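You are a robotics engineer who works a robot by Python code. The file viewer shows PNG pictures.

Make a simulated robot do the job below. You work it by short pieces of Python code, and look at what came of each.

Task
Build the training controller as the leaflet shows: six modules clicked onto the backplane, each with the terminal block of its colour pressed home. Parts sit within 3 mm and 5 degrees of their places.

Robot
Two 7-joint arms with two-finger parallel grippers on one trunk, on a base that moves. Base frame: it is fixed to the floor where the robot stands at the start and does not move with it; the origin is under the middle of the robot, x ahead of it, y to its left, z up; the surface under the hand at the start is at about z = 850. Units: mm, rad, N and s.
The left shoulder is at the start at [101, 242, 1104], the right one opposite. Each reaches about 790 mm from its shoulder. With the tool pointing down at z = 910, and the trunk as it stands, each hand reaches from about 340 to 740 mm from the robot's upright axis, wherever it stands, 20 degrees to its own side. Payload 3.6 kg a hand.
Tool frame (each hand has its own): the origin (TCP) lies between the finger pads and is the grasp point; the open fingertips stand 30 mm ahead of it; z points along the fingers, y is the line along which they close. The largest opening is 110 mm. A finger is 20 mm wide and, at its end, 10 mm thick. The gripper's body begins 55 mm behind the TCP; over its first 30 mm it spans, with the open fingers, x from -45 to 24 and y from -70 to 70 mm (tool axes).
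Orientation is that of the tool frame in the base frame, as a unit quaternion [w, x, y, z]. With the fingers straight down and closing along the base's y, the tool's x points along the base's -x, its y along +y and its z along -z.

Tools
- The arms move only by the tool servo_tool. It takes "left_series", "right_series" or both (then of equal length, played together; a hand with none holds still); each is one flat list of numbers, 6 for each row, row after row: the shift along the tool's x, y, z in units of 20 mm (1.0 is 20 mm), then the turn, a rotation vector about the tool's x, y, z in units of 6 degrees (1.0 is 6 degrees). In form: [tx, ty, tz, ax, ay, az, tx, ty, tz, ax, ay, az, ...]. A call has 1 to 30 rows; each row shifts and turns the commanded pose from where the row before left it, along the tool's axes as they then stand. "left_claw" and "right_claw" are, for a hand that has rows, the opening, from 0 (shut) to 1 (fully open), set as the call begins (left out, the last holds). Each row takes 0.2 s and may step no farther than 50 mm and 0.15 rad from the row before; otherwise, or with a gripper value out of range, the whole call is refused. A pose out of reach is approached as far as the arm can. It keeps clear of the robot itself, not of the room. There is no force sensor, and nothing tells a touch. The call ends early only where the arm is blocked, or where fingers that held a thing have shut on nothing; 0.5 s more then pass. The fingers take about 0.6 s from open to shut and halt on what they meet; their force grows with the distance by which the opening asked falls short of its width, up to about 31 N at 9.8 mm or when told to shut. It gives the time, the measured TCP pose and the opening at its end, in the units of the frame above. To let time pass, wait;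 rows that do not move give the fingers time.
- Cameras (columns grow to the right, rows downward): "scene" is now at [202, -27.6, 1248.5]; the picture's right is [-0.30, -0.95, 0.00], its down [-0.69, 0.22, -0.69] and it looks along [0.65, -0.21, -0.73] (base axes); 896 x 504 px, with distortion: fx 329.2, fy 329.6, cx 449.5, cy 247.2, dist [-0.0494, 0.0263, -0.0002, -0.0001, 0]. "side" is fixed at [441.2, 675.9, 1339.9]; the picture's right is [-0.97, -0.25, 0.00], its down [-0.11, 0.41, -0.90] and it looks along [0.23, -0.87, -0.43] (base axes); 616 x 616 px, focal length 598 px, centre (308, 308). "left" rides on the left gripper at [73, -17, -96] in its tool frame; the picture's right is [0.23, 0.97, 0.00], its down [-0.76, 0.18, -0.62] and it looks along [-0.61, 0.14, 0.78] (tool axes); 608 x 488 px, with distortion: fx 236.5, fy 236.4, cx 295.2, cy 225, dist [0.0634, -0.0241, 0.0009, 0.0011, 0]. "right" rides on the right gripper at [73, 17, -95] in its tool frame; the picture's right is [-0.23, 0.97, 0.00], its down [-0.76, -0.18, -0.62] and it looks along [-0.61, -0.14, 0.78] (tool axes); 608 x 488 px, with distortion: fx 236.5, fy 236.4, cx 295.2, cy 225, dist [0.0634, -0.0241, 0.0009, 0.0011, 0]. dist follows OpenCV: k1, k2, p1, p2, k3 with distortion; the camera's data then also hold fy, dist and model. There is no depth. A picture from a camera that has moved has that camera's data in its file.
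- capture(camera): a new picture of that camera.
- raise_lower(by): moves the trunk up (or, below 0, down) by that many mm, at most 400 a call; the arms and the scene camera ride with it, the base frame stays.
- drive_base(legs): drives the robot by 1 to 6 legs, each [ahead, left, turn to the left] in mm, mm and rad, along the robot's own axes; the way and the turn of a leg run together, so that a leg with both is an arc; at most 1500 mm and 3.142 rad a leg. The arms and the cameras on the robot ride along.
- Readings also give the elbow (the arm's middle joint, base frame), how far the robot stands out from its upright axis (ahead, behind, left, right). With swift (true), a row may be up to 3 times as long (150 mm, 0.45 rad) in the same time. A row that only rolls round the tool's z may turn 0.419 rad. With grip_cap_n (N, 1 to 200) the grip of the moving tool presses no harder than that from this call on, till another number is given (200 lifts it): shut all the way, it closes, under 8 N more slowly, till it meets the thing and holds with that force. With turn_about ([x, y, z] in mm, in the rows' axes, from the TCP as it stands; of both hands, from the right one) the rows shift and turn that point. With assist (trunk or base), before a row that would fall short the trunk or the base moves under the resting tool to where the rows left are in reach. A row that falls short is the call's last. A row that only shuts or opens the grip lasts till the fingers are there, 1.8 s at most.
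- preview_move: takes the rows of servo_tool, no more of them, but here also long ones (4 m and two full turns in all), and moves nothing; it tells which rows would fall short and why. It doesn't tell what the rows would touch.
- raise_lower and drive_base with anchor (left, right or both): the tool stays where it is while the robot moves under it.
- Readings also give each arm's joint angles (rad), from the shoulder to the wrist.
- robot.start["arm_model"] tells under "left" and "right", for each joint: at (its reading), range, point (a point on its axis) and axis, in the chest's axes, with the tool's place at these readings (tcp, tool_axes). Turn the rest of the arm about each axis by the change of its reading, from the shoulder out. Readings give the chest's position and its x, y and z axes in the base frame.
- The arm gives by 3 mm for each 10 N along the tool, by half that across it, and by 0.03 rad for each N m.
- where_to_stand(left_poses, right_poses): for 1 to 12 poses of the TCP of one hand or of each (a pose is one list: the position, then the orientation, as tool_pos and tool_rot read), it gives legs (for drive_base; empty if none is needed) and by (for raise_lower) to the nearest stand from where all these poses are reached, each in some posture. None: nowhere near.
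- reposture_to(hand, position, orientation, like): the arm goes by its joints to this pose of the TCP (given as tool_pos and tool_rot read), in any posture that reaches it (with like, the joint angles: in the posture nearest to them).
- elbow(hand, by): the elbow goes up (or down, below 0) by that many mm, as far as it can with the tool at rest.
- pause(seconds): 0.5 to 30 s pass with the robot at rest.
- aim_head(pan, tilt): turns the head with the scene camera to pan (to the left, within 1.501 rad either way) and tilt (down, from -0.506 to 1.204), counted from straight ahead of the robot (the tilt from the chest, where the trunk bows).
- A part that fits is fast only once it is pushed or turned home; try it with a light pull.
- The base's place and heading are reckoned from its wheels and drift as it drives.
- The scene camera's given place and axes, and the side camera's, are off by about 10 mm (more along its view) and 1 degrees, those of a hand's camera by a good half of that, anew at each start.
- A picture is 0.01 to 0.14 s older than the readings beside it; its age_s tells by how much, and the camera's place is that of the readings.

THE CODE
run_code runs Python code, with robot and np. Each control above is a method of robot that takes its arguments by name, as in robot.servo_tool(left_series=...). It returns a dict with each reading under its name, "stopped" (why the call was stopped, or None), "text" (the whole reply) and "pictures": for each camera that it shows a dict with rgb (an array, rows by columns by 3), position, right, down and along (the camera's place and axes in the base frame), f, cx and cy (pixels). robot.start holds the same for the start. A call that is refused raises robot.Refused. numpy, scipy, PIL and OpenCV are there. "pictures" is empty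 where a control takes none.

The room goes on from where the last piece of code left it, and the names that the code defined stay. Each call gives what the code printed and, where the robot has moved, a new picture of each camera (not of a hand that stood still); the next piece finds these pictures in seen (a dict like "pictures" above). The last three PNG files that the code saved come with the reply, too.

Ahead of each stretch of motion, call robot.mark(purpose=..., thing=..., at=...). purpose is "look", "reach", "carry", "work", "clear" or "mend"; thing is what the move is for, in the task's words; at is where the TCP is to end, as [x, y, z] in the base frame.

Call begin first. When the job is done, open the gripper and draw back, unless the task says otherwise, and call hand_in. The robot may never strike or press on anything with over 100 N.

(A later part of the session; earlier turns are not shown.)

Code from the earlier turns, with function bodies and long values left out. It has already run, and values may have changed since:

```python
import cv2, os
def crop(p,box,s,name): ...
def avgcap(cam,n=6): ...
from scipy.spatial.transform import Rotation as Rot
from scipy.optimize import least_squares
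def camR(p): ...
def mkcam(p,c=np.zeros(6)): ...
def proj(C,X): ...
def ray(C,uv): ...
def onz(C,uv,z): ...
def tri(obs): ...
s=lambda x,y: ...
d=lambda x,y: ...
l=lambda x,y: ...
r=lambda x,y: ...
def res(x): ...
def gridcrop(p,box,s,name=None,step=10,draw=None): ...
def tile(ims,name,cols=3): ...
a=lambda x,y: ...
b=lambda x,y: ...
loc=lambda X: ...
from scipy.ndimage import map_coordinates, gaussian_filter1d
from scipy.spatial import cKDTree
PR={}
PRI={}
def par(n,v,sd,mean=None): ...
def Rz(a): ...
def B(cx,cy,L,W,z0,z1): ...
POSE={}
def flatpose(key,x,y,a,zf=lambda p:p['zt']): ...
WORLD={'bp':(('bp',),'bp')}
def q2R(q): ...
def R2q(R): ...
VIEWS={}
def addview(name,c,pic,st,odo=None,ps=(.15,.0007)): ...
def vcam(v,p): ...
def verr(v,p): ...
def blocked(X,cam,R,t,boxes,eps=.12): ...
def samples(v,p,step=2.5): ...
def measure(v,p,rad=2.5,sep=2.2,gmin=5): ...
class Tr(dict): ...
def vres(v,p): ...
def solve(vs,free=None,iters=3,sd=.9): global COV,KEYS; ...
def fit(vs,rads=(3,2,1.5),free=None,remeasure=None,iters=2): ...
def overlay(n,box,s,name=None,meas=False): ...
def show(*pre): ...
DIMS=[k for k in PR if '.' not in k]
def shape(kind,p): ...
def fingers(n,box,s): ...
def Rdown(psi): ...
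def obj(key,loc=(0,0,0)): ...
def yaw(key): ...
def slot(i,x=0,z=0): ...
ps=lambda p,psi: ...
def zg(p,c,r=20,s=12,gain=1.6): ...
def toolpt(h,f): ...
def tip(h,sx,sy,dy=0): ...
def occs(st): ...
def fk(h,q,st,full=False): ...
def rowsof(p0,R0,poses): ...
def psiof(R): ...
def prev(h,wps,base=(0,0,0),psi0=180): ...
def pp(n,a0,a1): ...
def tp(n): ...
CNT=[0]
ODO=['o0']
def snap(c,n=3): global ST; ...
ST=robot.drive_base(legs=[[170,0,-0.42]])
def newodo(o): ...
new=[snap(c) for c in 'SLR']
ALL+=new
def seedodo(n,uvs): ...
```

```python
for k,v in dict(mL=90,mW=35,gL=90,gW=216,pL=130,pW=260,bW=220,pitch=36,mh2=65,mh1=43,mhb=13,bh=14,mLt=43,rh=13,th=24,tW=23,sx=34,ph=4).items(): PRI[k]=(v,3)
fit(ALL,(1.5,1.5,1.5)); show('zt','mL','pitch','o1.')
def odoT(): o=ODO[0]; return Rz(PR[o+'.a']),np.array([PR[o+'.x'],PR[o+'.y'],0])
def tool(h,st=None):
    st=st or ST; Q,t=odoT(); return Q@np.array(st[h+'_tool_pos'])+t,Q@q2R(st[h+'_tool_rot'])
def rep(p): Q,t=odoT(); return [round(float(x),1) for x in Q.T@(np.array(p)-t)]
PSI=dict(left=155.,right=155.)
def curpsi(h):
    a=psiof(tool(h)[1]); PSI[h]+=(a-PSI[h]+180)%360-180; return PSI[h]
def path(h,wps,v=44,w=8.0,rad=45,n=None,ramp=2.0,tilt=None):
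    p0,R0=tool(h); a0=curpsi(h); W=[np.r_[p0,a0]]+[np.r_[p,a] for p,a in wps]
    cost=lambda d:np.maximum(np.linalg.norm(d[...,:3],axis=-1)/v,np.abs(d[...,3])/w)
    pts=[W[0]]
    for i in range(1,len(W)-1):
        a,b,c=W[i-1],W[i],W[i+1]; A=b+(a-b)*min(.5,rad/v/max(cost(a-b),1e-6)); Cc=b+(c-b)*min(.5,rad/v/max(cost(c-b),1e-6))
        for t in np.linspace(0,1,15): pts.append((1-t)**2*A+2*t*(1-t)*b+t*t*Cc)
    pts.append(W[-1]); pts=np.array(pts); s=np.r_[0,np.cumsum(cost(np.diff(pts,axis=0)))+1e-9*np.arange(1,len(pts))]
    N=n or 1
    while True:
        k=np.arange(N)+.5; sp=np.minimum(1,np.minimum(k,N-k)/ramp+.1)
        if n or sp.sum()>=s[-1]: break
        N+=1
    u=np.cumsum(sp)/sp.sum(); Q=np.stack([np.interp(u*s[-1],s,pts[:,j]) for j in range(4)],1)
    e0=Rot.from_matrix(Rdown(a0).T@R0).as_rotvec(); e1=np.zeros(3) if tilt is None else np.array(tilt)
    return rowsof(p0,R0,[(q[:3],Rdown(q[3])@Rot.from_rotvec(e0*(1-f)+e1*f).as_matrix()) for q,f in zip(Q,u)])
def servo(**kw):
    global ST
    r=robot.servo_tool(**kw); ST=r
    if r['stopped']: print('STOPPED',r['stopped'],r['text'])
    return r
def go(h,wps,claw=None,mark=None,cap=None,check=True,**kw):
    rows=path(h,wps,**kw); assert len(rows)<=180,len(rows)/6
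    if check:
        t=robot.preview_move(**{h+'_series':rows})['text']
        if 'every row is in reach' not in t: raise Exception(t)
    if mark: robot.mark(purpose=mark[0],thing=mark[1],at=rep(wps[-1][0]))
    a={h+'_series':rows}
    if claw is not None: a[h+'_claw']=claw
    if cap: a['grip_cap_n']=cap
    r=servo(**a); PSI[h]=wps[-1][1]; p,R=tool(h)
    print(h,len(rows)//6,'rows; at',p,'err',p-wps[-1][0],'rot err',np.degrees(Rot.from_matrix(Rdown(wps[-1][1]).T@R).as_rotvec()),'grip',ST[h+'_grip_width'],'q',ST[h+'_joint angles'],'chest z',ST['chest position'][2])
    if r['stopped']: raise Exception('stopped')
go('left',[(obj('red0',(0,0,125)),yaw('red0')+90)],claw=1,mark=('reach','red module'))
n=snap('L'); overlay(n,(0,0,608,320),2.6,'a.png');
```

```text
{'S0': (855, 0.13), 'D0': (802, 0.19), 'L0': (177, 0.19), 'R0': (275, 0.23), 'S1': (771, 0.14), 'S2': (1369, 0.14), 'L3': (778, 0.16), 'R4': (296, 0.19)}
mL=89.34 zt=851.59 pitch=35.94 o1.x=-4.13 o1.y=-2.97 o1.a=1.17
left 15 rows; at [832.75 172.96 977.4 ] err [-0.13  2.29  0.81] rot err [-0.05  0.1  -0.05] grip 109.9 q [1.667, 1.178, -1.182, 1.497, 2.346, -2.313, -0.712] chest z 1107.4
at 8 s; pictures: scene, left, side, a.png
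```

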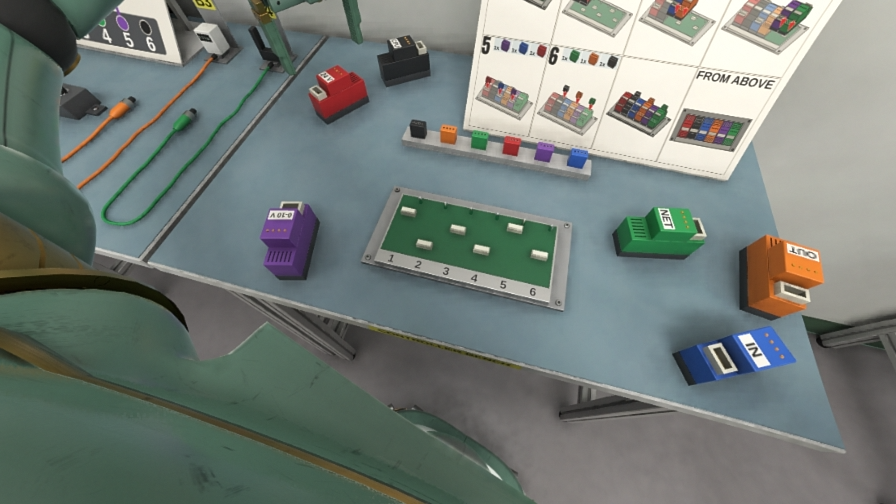

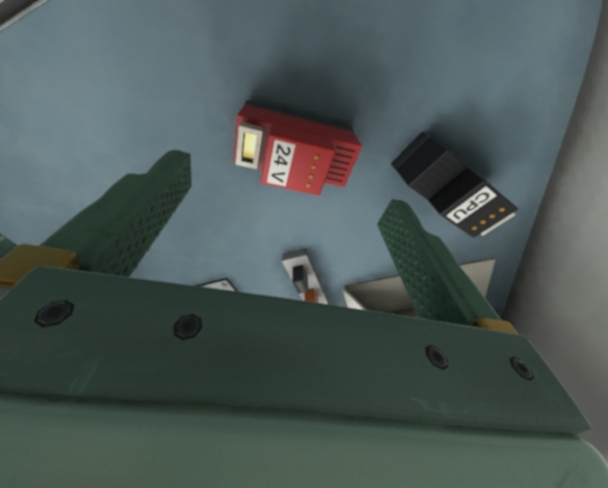

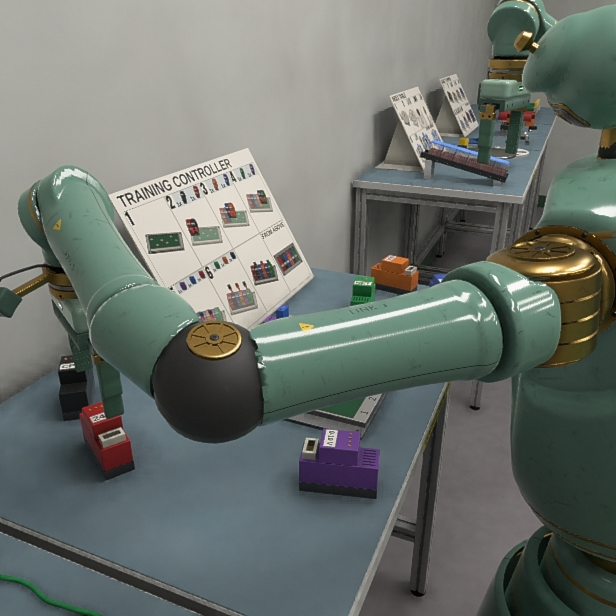

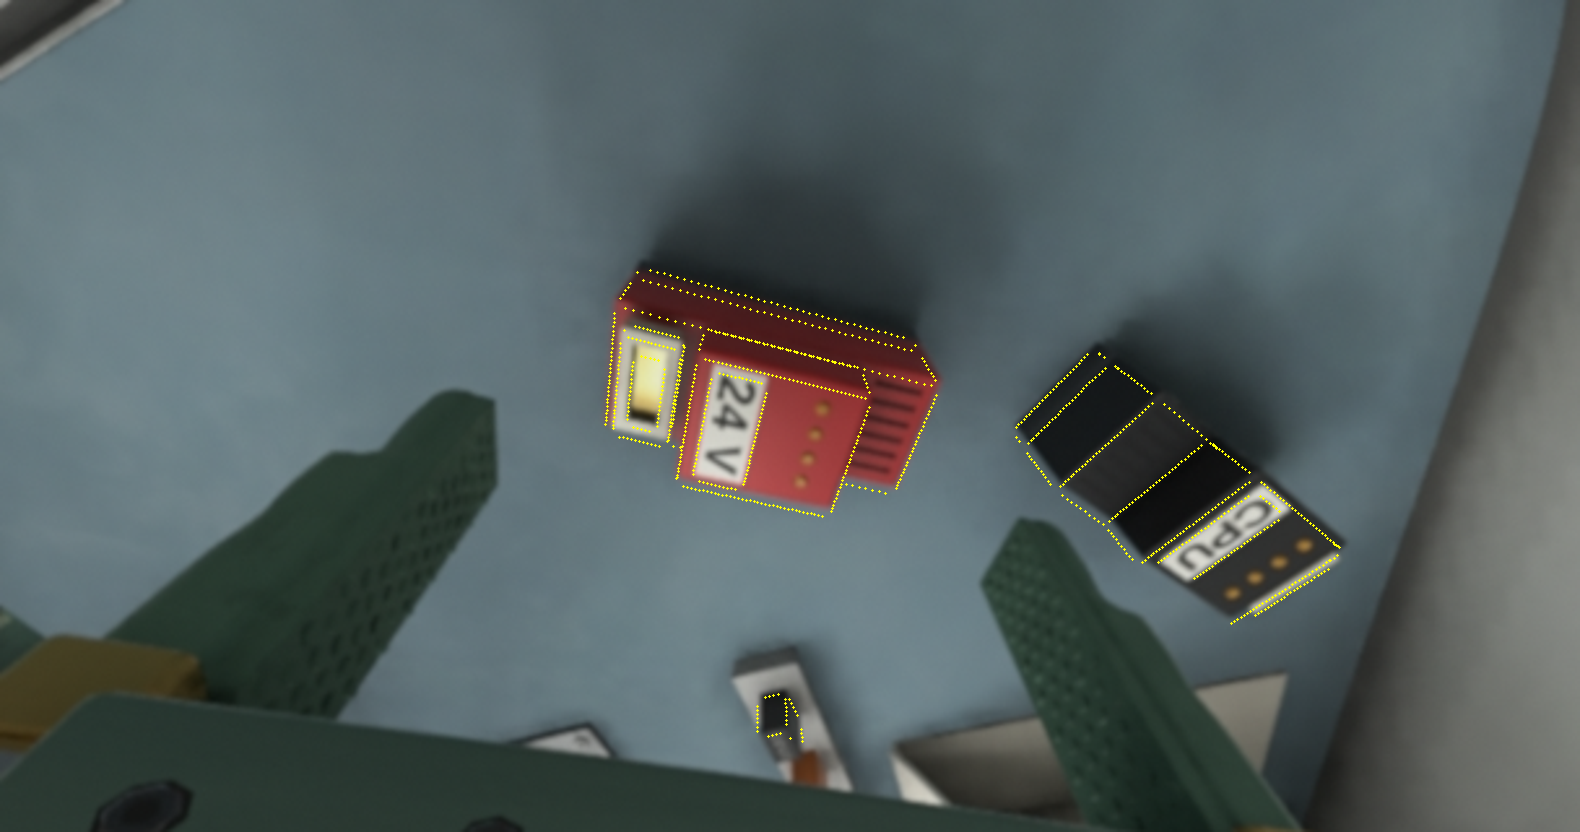

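```python
for m in VIEWS:
    if m[0] in 'LR':
        for i in range(6): PRI[f'{m}:{i}']=(0,.5 if i<3 else .002)
fit([n],(4,3,2),free=lambda k:k.startswith(n+':')); show(n+':')
ALL.append(n)
def setgamma(g,vs):
    for m in vs:
        v=VIEWS[m]; v.setdefault('raw',v['img']); v['img']=(255*(v['raw']/255)**g*(1 if g==1 else 1.5)).astype(np.float32)
for g in (2.2,1):
    setgamma(g,ALL); fit(ALL,(2,1.5,1.5,1.5)); show(*DIMS,'fx','fy','fz'); show('L.','R.','o1.',n+':','L3:','L0:'); show('red0.')
overlay(n,(220,85,530,250),5,'a.png'); print(ST['text'])
```

```text
{'L5': (391, 0.37)}
L5:0=0.30 L5:1=0.16 L5:2=0.30 L5:3=-0.04 L5:4=-0.09 L5:5=-0.11
{'S0': (858, 0.11), 'D0': (757, 0.16), 'L0': (187, 0.14), 'R0': (276, 0.16), 'S1': (765, 0.11), 'S2': (1334, 0.14), 'L3': (725, 0.11), 'R4': (294, 0.2), 'L5': (314, 0.25)}
mL=89.47 mW=34.85 mhb=14.10 mh1=43.47 mLt=42.97 mh2=65.47 sx=33.71 sL=14.75 sW=26.63 sh=9.34 hL=8.71 hW=20.43 lx=-10.76 lL=13.12 lW=29.83 gL=91.21 gW=217.05 bh=15.05 bB=47.48 bF=63.73 bW=221.20 pL=130.20 pW=261.23 ph=5.69 cL=6.05 cW=19.27 ch=9.77 tL=14.22 tW=23.56 th=23.74 rh=13.44 c0=16.04 c1=-27.74 c2=5.08 c3=-16.74 c4=25.94 c5=-5.86 zt=851.37 pitch=36.02 fx=9.54 fy=0.73 fz=29.96
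L.0=-0.90 L.1=-1.57 L.2=10.40 L.3=-0.06 L.4=0.65 L.5=-0.48 R.0=-7.13 R.1=7.00 R.2=7.64 R.3=0.10 R.4=-0.20 R.5=-0.74 L0:0=0.17 L0:1=-0.00 L0:2=-0.00 L0:3=-0.02 L0:4=-0.03 L0:5=0.07 o1.x=-4.05 o1.y=-2.92 o1.a=1.17 L3:0=-0.38 L3:1=-0.02 L3:2=-0.13 L3:3=0.02 L3:4=0.06 L3:5=-0.02 L5:0=-0.03 L5:1=0.12 L5:2=0.29 L5:3=-0.06 L5:4=-0.02 L5:5=-0.08
red0.x=832.46 red0.y=170.49 red0.a=-40.62
{'S0': (845, 0.13), 'D0': (804, 0.19), 'L0': (178, 0.21), 'R0': (273, 0.22), 'S1': (767, 0.13), 'S2': (1379, 0.15), 'L3': (770, 0.16), 'R4': (296, 0.18), 'L5': (380, 0.24)}
mL=89.38 mW=34.83 mhb=13.23 mh1=42.91 mLt=43.18 mh2=64.93 sx=33.63 sL=15.08 sW=26.79 sh=9.50 hL=8.30 hW=19.74 lx=-10.63 lL=13.59 lW=29.80 gL=90.86 gW=216.66 bh=14.87 bB=47.50 bF=63.94 bW=221.24 pL=130.19 pW=261.37 ph=5.46 cL=6.87 cW=19.49 ch=9.65 tL=14.12 tW=23.20 th=23.32 rh=13.32 c0=16.08 c1=-27.71 c2=5.14 c3=-16.73 c4=26.00 c5=-5.88 zt=851.63 pitch=35.98 fx=9.54 fy=0.70 fz=30.01
L.0=-0.84 L.1=-1.41 L.2=10.54 L.3=0.02 L.4=0.63 L.5=-0.48 R.0=-7.11 R.1=6.96 R.2=7.73 R.3=0.11 R.4=-0.20 R.5=-0.75 L0:0=0.30 L0:1=-0.01 L0:2=-0.01 L0:3=-0.00 L0:4=-0.05 L0:5=0.08 o1.x=-3.96 o1.y=-2.93 o1.a=1.16 L3:0=-0.43 L3:1=0.00 L3:2=-0.15 L3:3=0.05 L3:4=0.04 L3:5=-0.01 L5:0=0.01 L5:1=0.03 L5:2=0.27 L5:3=-0.00 L5:4=-0.01 L5:5=-0.10
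red0.x=832.53 red0.y=170.56 red0.a=-40.78
t: 7.8
left_tool_pos: [840.3, 158.8, 977.4]
left_tool_rot: [0.0, 0.914, 0.406, 0.001]
left_grip_width: 109.9
left_joint angles: [1.667, 1.178, -1.182, 1.497, 2.346, -2.313, -0.712]
left_elbow: [614.6, 327.2, 1096.6]
right_tool_pos: [381.4, -438.5, 1158.6]
right_tool_rot: [0.0, 0.221, 0.975, 0.0]
right_grip_width: 109.9
right_joint angles: [2.594, 1.052, -1.623, 2.054, -1.885, 2.503, -3.011]
right_elbow: [158.9, -587.4, 1227.9]
left joints allow a turn about the tool's z of: [2.618, -3.84]
trunk travel left (down, up): [-221.0, 542.0]
robot x, y, heading: [169.1, -35.5, -0.447]
stands out: [592.0, 324.0, 585.0, 564.0]
chest position: [244.5, -71.0, 1107.4]
chest axes: [[0.8788, -0.4193, -0.2276], [0.4306, 0.9025, -0.0001], [0.2055, -0.098, 0.9737]]
head pan, tilt: [0.548, 1.051]
at 8 s; pictures: a.png
```

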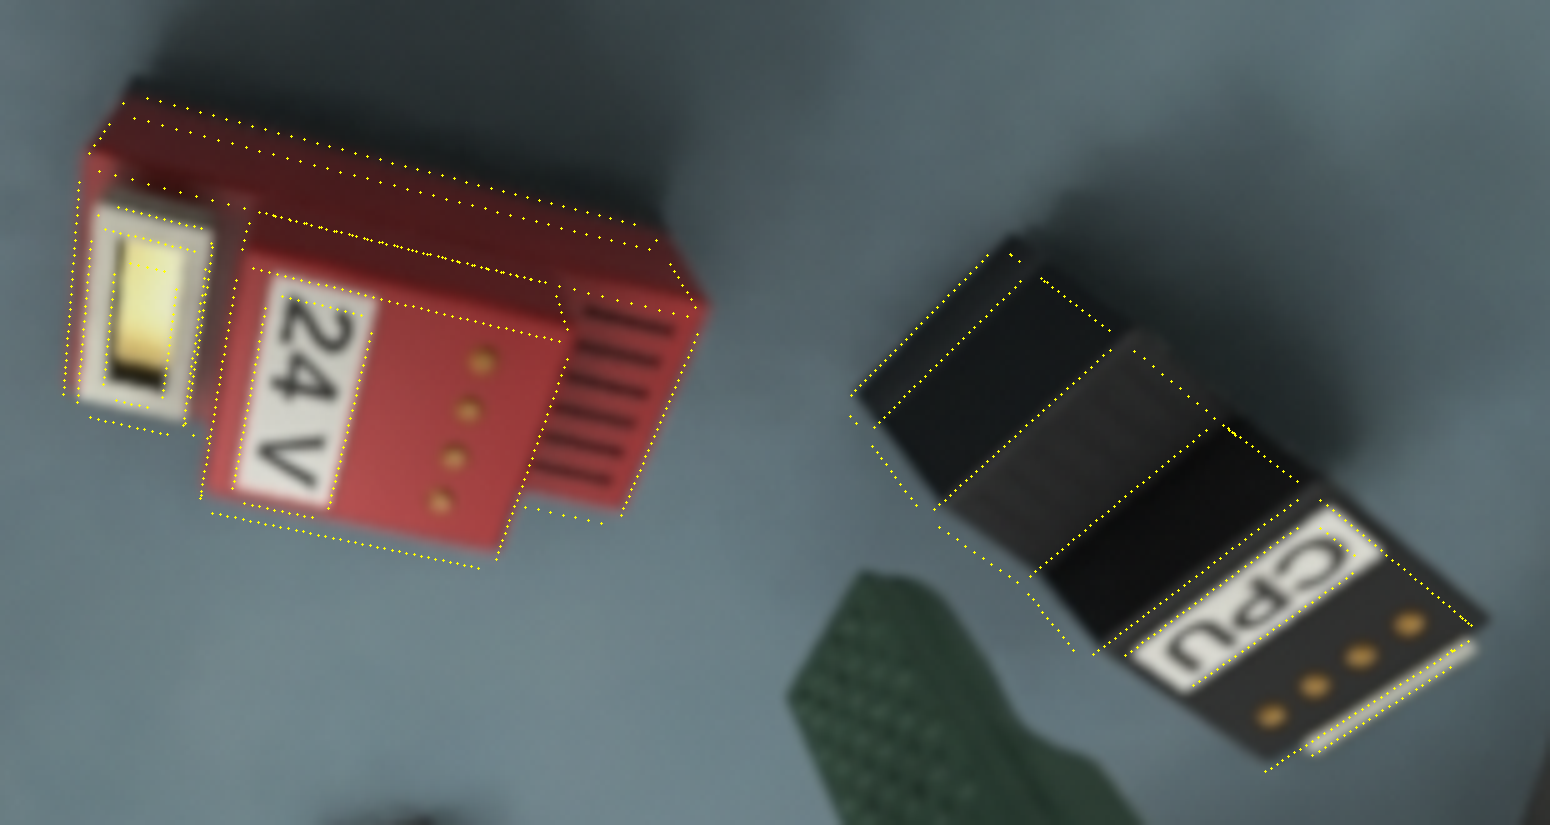

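```python
def measure(v,p,rad=2.5,sep=2.2,gmin=4,shift=None):
    S=samples(v,p); uv=S['uv']; tg=S['tg']; nr=np.stack([-tg[:,1],tg[:,0]],1); ok=np.ones(len(uv),bool)
    if v['c'] in 'LR': sep=2.8
    for i,j in cKDTree(uv).query_pairs(sep+3):
        if S['ei'][i]!=S['ei'][j] and abs(tg[i]@tg[j])>.85:
            dn=abs((uv[i]-uv[j])@nr[i])
            if dn<.05: ok[max(i,j)]=False
            elif dn<sep: ok[i]=ok[j]=False
    if shift:
        uv=uv.copy()
        for o,s_ in shift.items(): uv[S['on']==o]+=s_
    if 'lin' not in v: v['lin']=(255*(np.maximum(v['img'],0)/255)**2.2).astype(np.float32)
    ts=np.arange(-rad-1.5,rad+1.51,.25); prof=0
    for o in (-1,0,1):
        Q=uv[:,None,:]+ts[None,:,None]*nr[:,None,:]+o*tg[:,None,:]-.5
        prof=prof+cv2.remap(v['lin'],Q[...,0].astype(np.float32),Q[...,1].astype(np.float32),cv2.INTER_CUBIC)/3
    mean=np.maximum(prof.mean(1,keepdims=True),.8)/255; prof=prof/(2.2*mean**(1.2/2.2))
    g=np.linalg.norm(gaussian_filter1d(prof,2,axis=1,order=1,mode='nearest'),axis=2)*4
    pk=np.zeros_like(g,bool); pk[:,1:-1]=(g[:,1:-1]>=g[:,:-2])&(g[:,1:-1]>g[:,2:]); pk&=np.abs(ts)<=rad
    sc=np.where(pk,np.sqrt(g)*np.exp(-.5*(ts/(rad*.7))**2),0); k=np.clip(sc.argmax(1),1,len(ts)-2); ii=np.arange(len(k))
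    g0,g1,g2=g[ii,k-1],g[ii,k],g[ii,k+1]; off=ts[k]+.25*np.clip(.5*(g0-g2)/(g0-2*g1+g2-1e-9),-1,1)
    ok&=(sc.max(1)>0)&(g1>gmin)
    if v.get('skip'): ok&=~np.isin(S['on'],v['skip'])
    S['m']=uv+off[:,None]*nr; S['nr']=nr; S['w']=np.minimum(1,g1/16)
    S={k_:a_[ok] for k_,a_ in S.items()}; v['S']=S; v['idx']={n:np.where(S['on']==n)[0] for n in set(S['on'])}
def bestshift(v,objs,R=9):
    S=samples(v,PR); sel=np.isin(S['on'],objs); uv=S['uv'][sel]; tg=S['tg'][sel]; nr=np.stack([-tg[:,1],tg[:,0]],1)
    if len(uv)<5: return np.zeros(2)
    im=cv2.GaussianBlur(v['img'],(0,0),.7); gx=cv2.Sobel(im,-1,1,0)/8; gy=cv2.Sobel(im,-1,0,1)/8
    sh=np.array([[a,b] for a in np.arange(-R,R+.1,.5) for b in np.arange(-R,R+.1,.5)]); Q=(uv[None]+sh[:,None]-.5).astype(np.float32)
    G=cv2.remap(gx,Q[...,0],Q[...,1],cv2.INTER_LINEAR)*nr[None,:,0,None]+cv2.remap(gy,Q[...,0],Q[...,1],cv2.INTER_LINEAR)*nr[None,:,1,None]
    return sh[np.sqrt(np.linalg.norm(G,axis=2)).mean(1).argmax()]
def lock(n,free,groups=None,R=9):
    v=VIEWS[n]; groups=groups or [list(v['objs'])]
    for it,rr in enumerate((R,3)):
        shift={}
        for g in groups:
            s_=bestshift(v,g,rr); shift.update({o:s_ for o in g})
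            if it==0: print('shift',g[0],s_,end='; ')
        measure(v,PR,2.5,shift=shift)
        w=v['S']['w'].copy(); solve([n],free,8)
    fit([n],(2,1.5),free)
for m in VIEWS:
    if m[0] in 'LR':
        for i in range(6): PRI[f'{m}:{i}']=(0,1 if i<3 else .003)
lock(n,lambda k:k.startswith(n+':')); show(n+':')
fit(ALL,(2,1.5,1.5,1.5)); show(*DIMS,'fx','fy','fz'); show('S.','D.','L.','R.','o1.',n+':','L3:','L0:','R0:','R4:'); show('red0.')
overlay(n,(220,85,530,320),5,'a.png');
```

```text
shift bp [ 2.  -2.5]; {'L5': (500, 0.28)}
L5:0=-1.25 L5:1=-1.57 L5:2=-0.32 L5:3=-0.09 L5:4=0.22 L5:5=-0.08
{'S0': (849, 0.12), 'D0': (784, 0.16), 'L0': (163, 0.12), 'R0': (228, 0.15), 'S1': (768, 0.12), 'S2': (1330, 0.14), 'L3': (725, 0.11), 'R4': (225, 0.15), 'L5': (504, 0.19)}
mL=89.53 mW=34.85 mhb=14.03 mh1=43.53 mLt=43.14 mh2=65.55 sx=33.73 sL=14.73 sW=26.78 sh=9.30 hL=8.77 hW=20.37 lx=-10.69 lL=13.09 lW=29.75 gL=91.44 gW=217.30 bh=15.11 bB=47.46 bF=63.89 bW=221.44 pL=130.25 pW=261.44 ph=5.84 cL=6.00 cW=19.18 ch=9.79 tL=14.16 tW=23.55 th=23.86 rh=13.62 c0=16.07 c1=-27.81 c2=5.05 c3=-16.81 c4=25.99 c5=-5.89 zt=851.05 pitch=36.12 fx=9.52 fy=0.63 fz=29.97
S.0=3.13 S.1=-7.98 S.2=-3.08 S.3=-0.14 S.4=0.02 S.5=0.77 D.0=-1.09 D.1=7.43 D.2=-10.95 D.3=0.24 D.4=-0.21 D.5=-0.15 L.0=-0.62 L.1=-1.67 L.2=10.67 L.3=-0.09 L.4=0.56 L.5=-0.53 R.0=-7.09 R.1=6.86 R.2=7.85 R.3=0.07 R.4=-0.21 R.5=-0.75 L0:0=0.32 L0:1=0.11 L0:2=-0.12 L0:3=0.03 L0:4=-0.01 L0:5=0.07 R0:0=-0.23 R0:1=0.24 R0:2=0.41 R0:3=0.04 R0:4=-0.00 R0:5=-0.01 o1.x=-3.69 o1.y=-3.05 o1.a=1.12 L3:0=-0.65 L3:1=0.19 L3:2=0.20 L3:3=0.15 L3:4=0.01 L3:5=0.04 R4:0=0.89 R4:1=0.36 R4:2=-0.18 R4:3=0.06 R4:4=0.02 R4:5=0.00 L5:0=-0.33 L5:1=-0.42 L5:2=0.39 L5:3=-0.05 L5:4=0.12 L5:5=-0.10
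red0.x=833.76 red0.y=170.96 red0.a=-40.91
at 8 s; pictures: a.png
```

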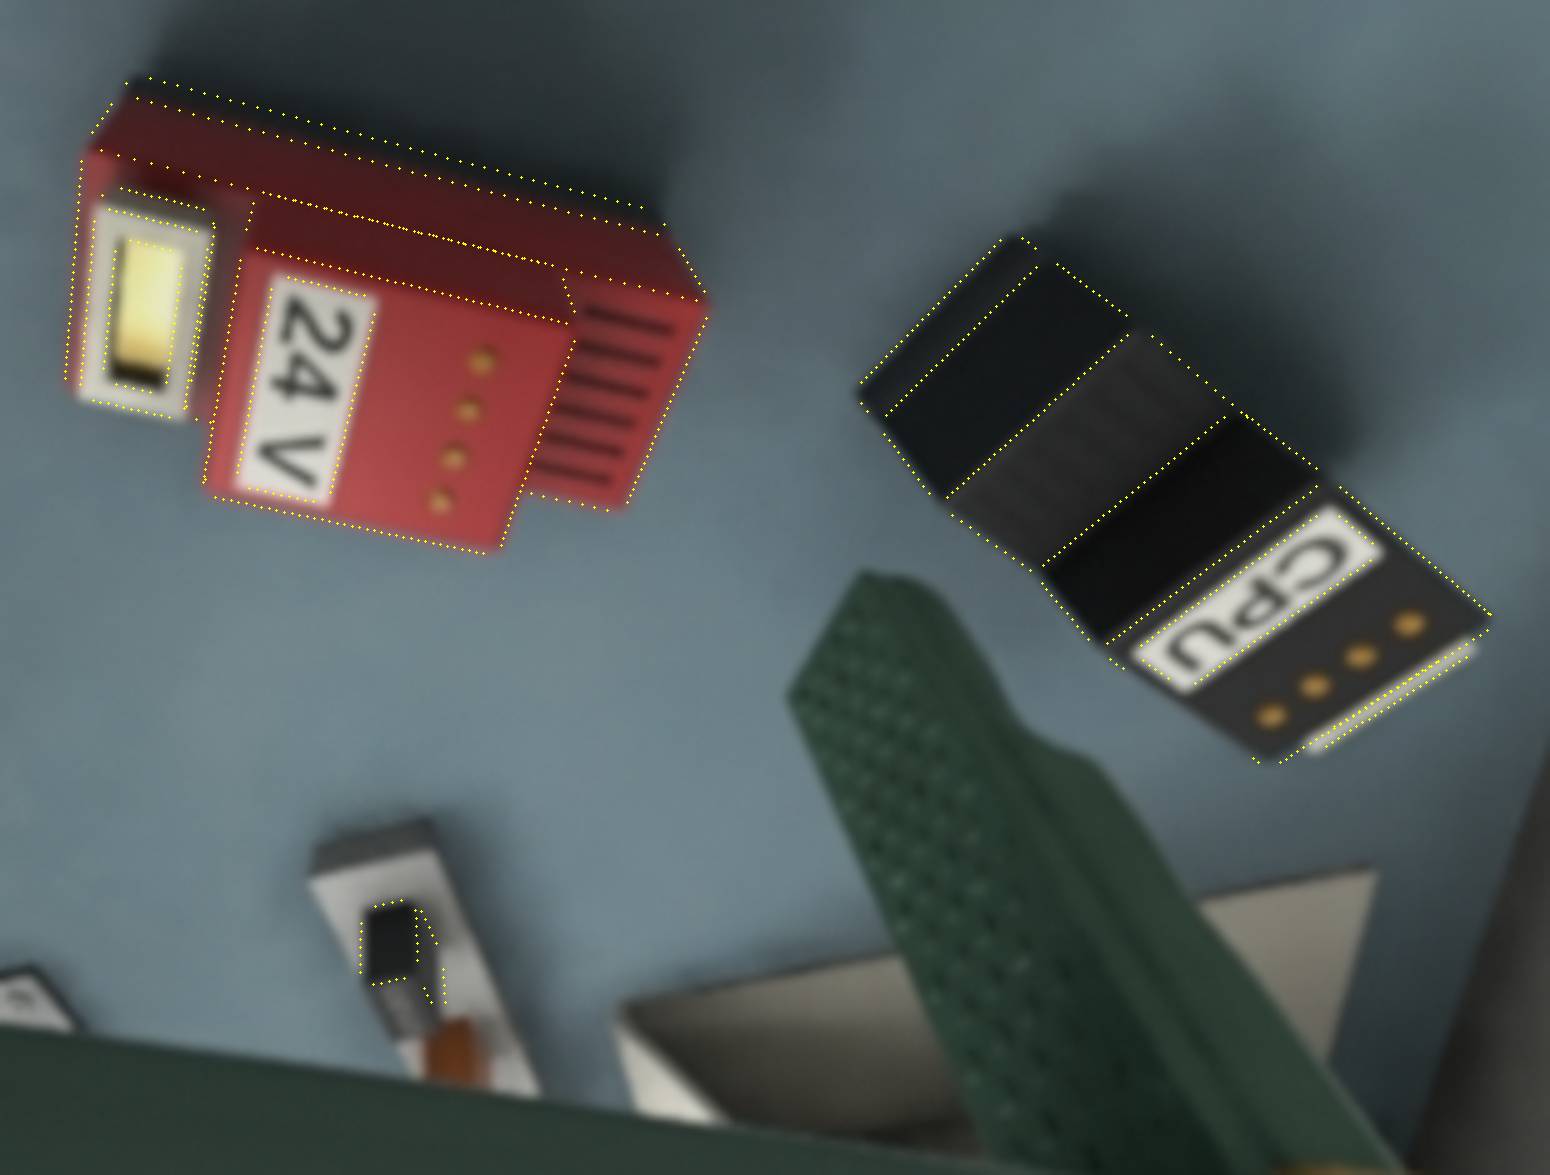

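```python
HN=dict(L='left',R='right')
def truetool(v,p,h=None):
    h=h or HN[v['c']]; E,et=verr(v,p); st=v['st']; return E@q2R(st[h+'_tool_rot']),E@np.array(st[h+'_tool_pos'])+et
def fix(n,p,a):
    v=VIEWS[n]; R,t=truetool(v,PR); t1,R1=tool(HN[v['c']],v['st']); return (np.array(p)+t1-t, a+((psiof(R1)-psiof(R)+180)%360-180))
def near(a,h): return PSI[h]+((a-PSI[h]+180)%360-180)
def grip(h,c,cap=None,rows=1):
    a={h+'_series':[0.]*6*rows,h+'_claw':c}
    if cap: a['grip_cap_n']=cap
    p0,R0=tool(h); servo(**a); p,R=tool(h); print('grip',ST[h+'_grip_width'],'moved',R0.T@(p-p0),np.degrees(Rot.from_matrix(R0.T@R).as_rotvec()))
go('left',[fix(n,obj('red0',(0,0,42)),yaw('red0')+90)],mark=('reach','red module'),v=30)
n1=snap('L'); lock(n1,lambda k:k.startswith(n1+':')); show(n1+':'); ALL.append(n1)
R,t=truetool(VIEWS[n1],PR); print('module in tool',R.T@(obj('red0')-t))
overlay(n1,(0,0,608,320),2.6,'a.png');
if np.abs(R.T@(obj('red0')-t)-[0,0,42]).max()<3: grip('left',0)
```

```text
left 5 rows; at [834.17 170.11 891.4 ] err [-0.22 -1.31 -1.13] rot err [0.12 0.3  0.27] grip 109.9 q [1.431, 1.18, -1.141, 1.515, 2.1, -2.025, -0.885] chest z 1107.4
shift bp [-0.5 -4. ]; {'L6': (592, 0.46)}
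L6:0=-0.15 L6:1=-0.97 L6:2=0.95 L6:3=-0.17 L6:4=0.13 L6:5=0.01
module in tool [ 1.48 -1.38 41.58]
grip 89.7 moved [ 0.36 -0.05 -0.4 ] [-0.06 -0.15  0.  ]
at 11 s; pictures: scene, left, side, a.png
```

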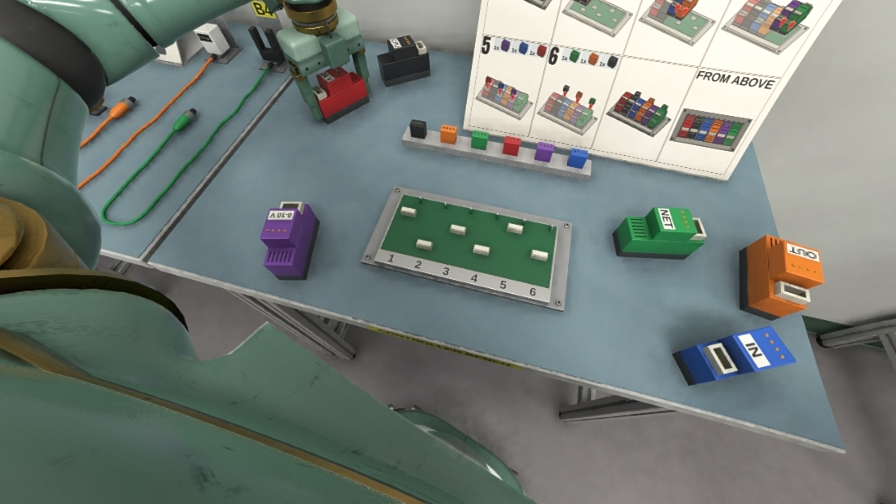

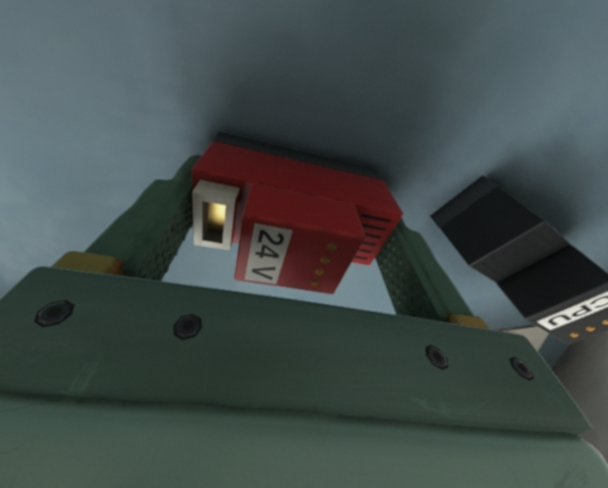

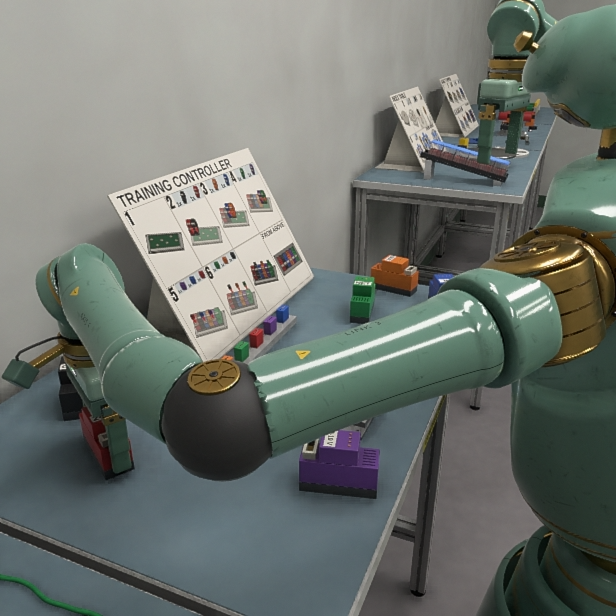

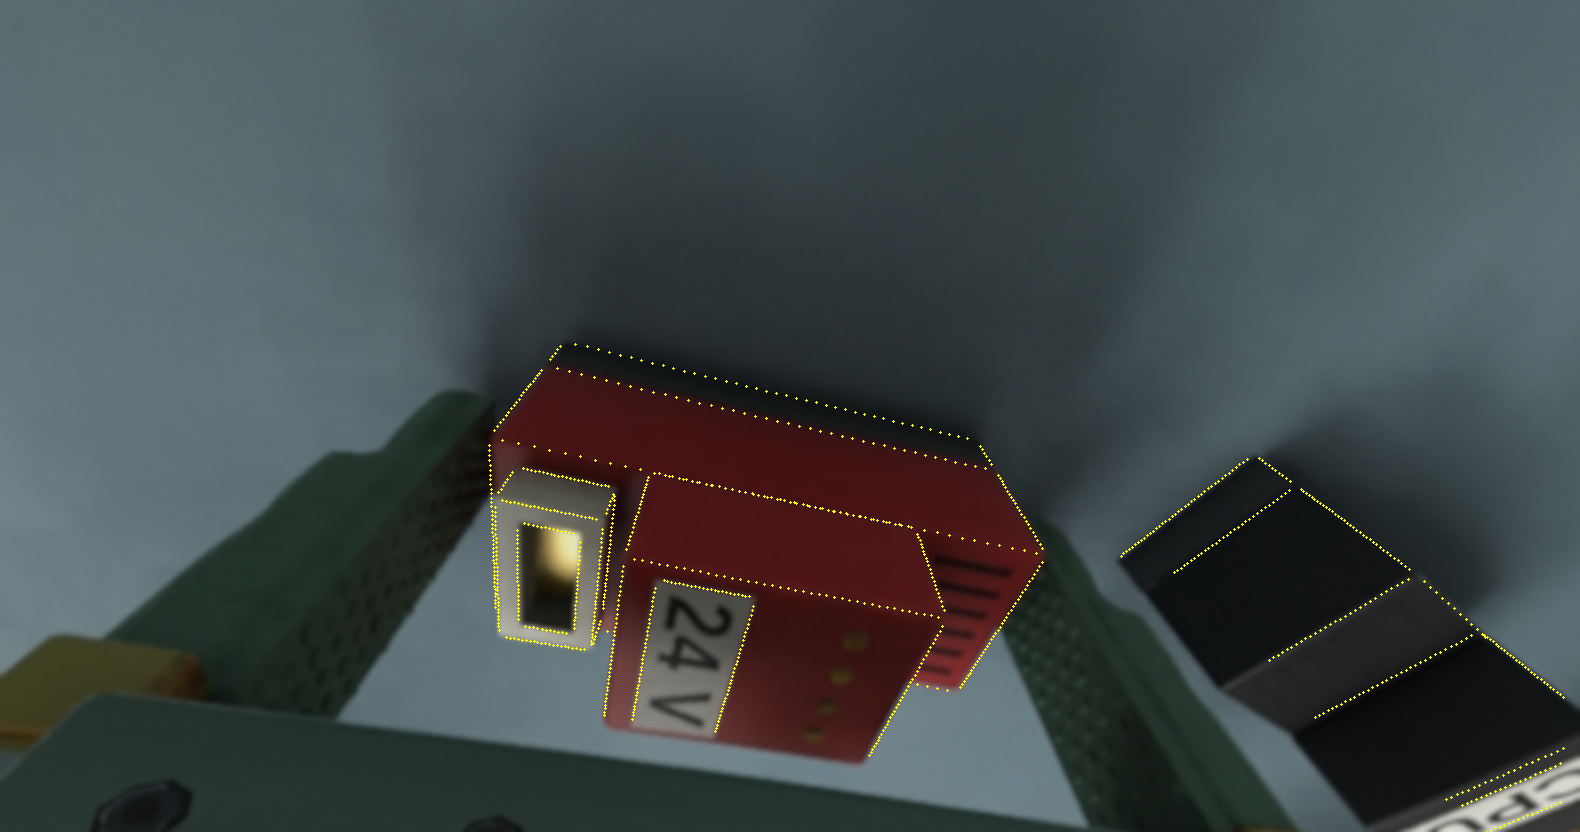

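```python
def hold(name,h,nview):
    R,t=truetool(VIEWS[nview],PR,h); kind,k0=WORLD[name]; Ro,to=POSE[k0](PR,VIEWS[nview]); CNT[0]+=1; key=f'{name}H{CNT[0]}'
    Rl=R.T@Ro; Rn=np.round(Rl); tl=R.T@(to-t); tl[1]=0
    for i in range(6): par(f'{key}.{i}',tl[i] if i<3 else 0,[3,.5,3,.02,.02,.02][i])
    def f(p,v):
        R,t=truetool(v,p,h); e=np.array([p[f'{key}.{i}'] for i in range(6)]); return R@cv2.Rodrigues(e[3:])[0]@Rn,t+R@e[:3]
    POSE[key]=f; WORLD[name]=(kind,key); return key
def pre(*a): return lambda k:k.startswith(a)
key=hold('red','left',n1)
n2=snap('L'); lock(n2,pre(n2+':',key+'.'),[['red'],[o for o in WORLD if o!='red']]); ALL.append(n2)
fit(ALL,(2,1.5,1.5)); show(*DIMS,'fx','fy','fz'); show('L.',key+'.',n1+':',n2+':','L5:','L3:')
p,_=tool('left'); a=yaw('bp')+90
go('left',[(p+[0,0,75],PSI['left']),(slot(0,0,42+62),a),(slot(0,0,42+20),a)],mark=('carry','red module'),v=40)
```

```text
shift red [-2. -1.]; shift bp [ 0. -3.]; {'L8': (627, 0.29)}
{'S0': (848, 0.12), 'D0': (787, 0.17), 'L0': (164, 0.13), 'R0': (229, 0.16), 'S1': (729, 0.12), 'S2': (1361, 0.14), 'L3': (735, 0.12), 'R4': (219, 0.18), 'L5': (498, 0.17), 'L6': (581, 0.24), 'L8': (642, 0.2)}
mL=89.63 mW=34.91 mhb=13.96 mh1=43.58 mLt=43.03 mh2=65.90 sx=33.68 sL=15.02 sW=26.80 sh=9.31 hL=8.59 hW=20.55 lx=-10.66 lL=13.03 lW=29.72 gL=91.67 gW=216.00 bh=15.17 bB=47.45 bF=64.04 bW=221.83 pL=130.49 pW=262.08 ph=5.91 cL=5.99 cW=19.16 ch=9.83 tL=14.19 tW=23.62 th=23.92 rh=13.64 c0=16.10 c1=-27.87 c2=5.07 c3=-16.84 c4=26.06 c5=-5.88 zt=849.90 pitch=36.25 fx=9.54 fy=0.72 fz=30.00
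L.0=-0.16 L.1=-1.56 L.2=10.36 L.3=-0.07 L.4=0.41 L.5=-0.57 L3:0=-0.59 L3:1=0.22 L3:2=-0.37 L3:3=0.28 L3:4=-0.02 L3:5=0.14 L5:0=-0.09 L5:1=0.74 L5:2=-0.26 L5:3=-0.02 L5:4=0.03 L5:5=-0.02 L6:0=0.06 L6:1=0.01 L6:2=0.12 L6:3=-0.00 L6:4=0.02 L6:5=0.00 redH7.0=1.56 redH7.1=-0.55 redH7.2=41.99 redH7.3=-0.02 redH7.4=0.11 redH7.5=-0.29 L8:0=-0.05 L8:1=-0.06 L8:2=0.00 L8:3=0.01 L8:4=0.01 L8:5=-0.02
STOPPED stopped in row 5 (left hand): the held thing left the tool; the commanded pose is now the measured one t: 12.1
left_tool_pos: [789.7, 124.0, 967.0]
left_tool_rot: [0.0, 0.887, 0.463, 0.001]
left_grip_width: 79.7
left_joint angles: [1.651, 1.227, -1.213, 1.759, 2.37, -2.251, -0.403]
left_elbow: [605.8, 337.4, 1092.0]
right_tool_pos: [381.2, -438.6, 1158.6]
right_tool_rot: [0.0, 0.221, 0.975, 0.0]
right_grip_width: 109.9
right_joint angles: [2.594, 1.052, -1.623, 2.054, -1.885, 2.503, -3.011]
right_elbow: [158.9, -587.4, 1227.9]
left joints allow a turn about the tool's z of: [2.967, -3.491]
trunk travel left (down, up): [-221.0, 542.0]
robot x, y, heading: [169.1, -35.5, -0.447]
stands out: [550.0, 324.0, 594.0, 564.0]
chest position: [244.1, -71.2, 1107.4]
chest axes: [[0.8789, -0.4193, -0.2274], [0.4306, 0.9025, 0.0002], [0.2051, -0.0981, 0.9738]]
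head pan, tilt: [0.548, 1.051]
stopped in row 5 (left hand): the held thing left the tool; the commanded pose is now the measured one
left 12 rows; at [784.19 135.65 967.  ] err [192.55 123.55  39.93] rot err [-0.07  0.09 25.23] grip 79.7 q [1.651, 1.227, -1.213, 1.759, 2.37, -2.251, -0.403] chest z 1107.4
Traceback (most recent call last):
  File "code22", line 14, in <module>
    go('left',[(p+[0,0,75],PSI['left']),(slot(0,0,42+62),a),(slot(0,0,42+20),a)],mark=('carry','red module'),v=40)
    ~~^^^^^^^^^^^^^^^^^^^^^^^^^^^^^^^^^^^^^^^^^^^^^^^^^^^^^^^^^^^^^^^^^^^^^^^^^^^^^^^^^^^^^^^^^^^^^^^^^^^^^^^^^^^^
  File "code18", line 43, in go
    if r['stopped']: raise Exception('stopped')
                     ^^^^^^^^^^^^^^^^^^^^^^^^^^
Exception: stopped
at 12 s; pictures: scene, left, side
```

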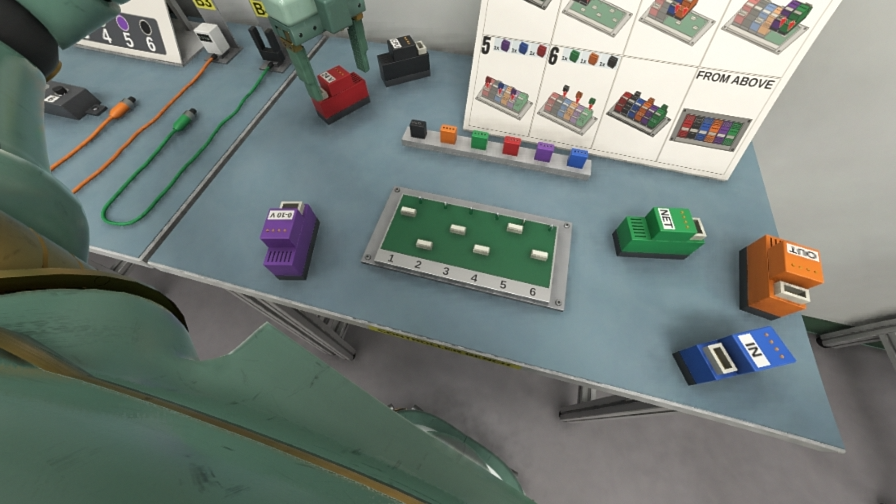

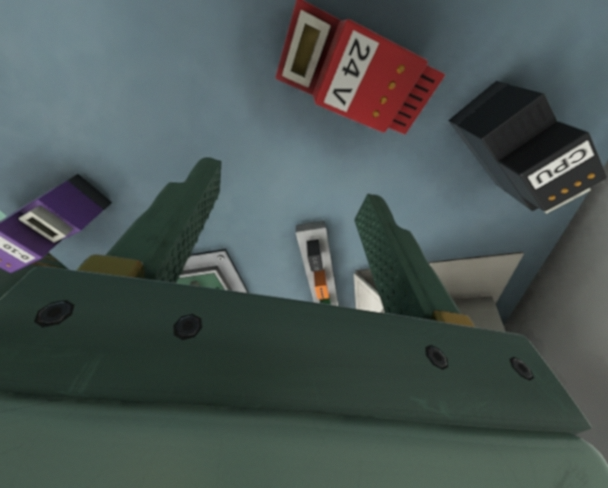

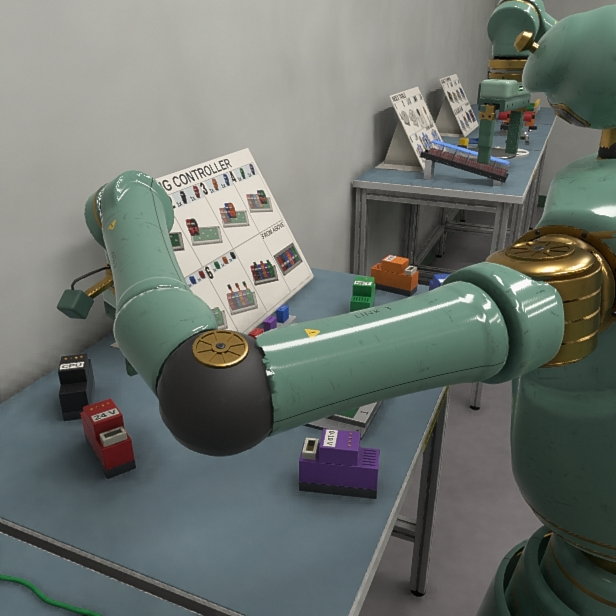

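```python
flatpose('red1',PR['red0.x'],PR['red0.y'],PR['red0.a']); WORLD['red']=(('mod',-1),'red1')
n3=snap('L'); lock(n3,pre(n3+':','red1.'),[['red'],[o for o in WORLD if o!='red']]); ALL.append(n3)
fit(ALL,(2,1.5)); show('red0.','red1.',n3+':')
R,t=POSE[key](PR,VIEWS[n2]); print('while gripped',t,psiof(R))
def bright(im,g=.55): return (255*(im/255.)**g).astype(np.uint8)
tile([bright(gridcrop(VIEWS[n2]['pic'],(60,110,520,340),3.3)),bright(fingers(n2,(60,110,520,340),3.3))],'a.png',1)
overlay(n3,(0,0,608,320),2.6,'b.png');
print(VIEWS[n2]['st']['text'])
```

```text
shift red [0.5 5.5]; shift bp [-1.   0.5]; {'L9': (867, 0.18)}
{'S0': (849, 0.12), 'D0': (785, 0.17), 'L0': (164, 0.12), 'R0': (228, 0.15), 'S1': (728, 0.12), 'S2': (1359, 0.14), 'L3': (719, 0.11), 'R4': (213, 0.18), 'L5': (498, 0.18), 'L6': (589, 0.25), 'L8': (646, 0.22), 'L9': (870, 0.14)}
red0.x=835.24 red0.y=171.39 red0.a=-40.81 red1.x=835.10 red1.y=169.23 red1.a=-40.78 L9:0=0.12 L9:1=0.06 L9:2=-0.22 L9:3=0.02 L9:4=-0.04 L9:5=0.05
while gripped [835.95 171.1  849.77] -40.801183025044864
t: 10.9
left_tool_pos: [841.3, 157.0, 891.8]
left_tool_rot: [-0.001, 0.914, 0.405, 0.001]
left_grip_width: 89.7
left_joint angles: [1.433, 1.18, -1.141, 1.513, 2.101, -2.028, -0.885]
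left_elbow: [612.3, 329.5, 1062.6]
right_tool_pos: [381.7, -438.5, 1158.7]
right_tool_rot: [0.0, 0.221, 0.975, 0.0]
right_grip_width: 109.9
right_joint angles: [2.594, 1.052, -1.623, 2.054, -1.885, 2.503, -3.011]
right_elbow: [158.9, -587.4, 1227.9]
left joints allow a turn about the tool's z of: [2.443, -4.014]
trunk travel left (down, up): [-221.0, 542.0]
robot x, y, heading: [169.1, -35.5, -0.447]
stands out: [584.0, 324.0, 585.0, 564.0]
chest position: [244.6, -71.0, 1107.4]
chest axes: [[0.8788, -0.4193, -0.2278], [0.4306, 0.9025, -0.0001], [0.2056, -0.098, 0.9737]]
head pan, tilt: [0.548, 1.051]
at 13 s; pictures: a.png, b.png
```

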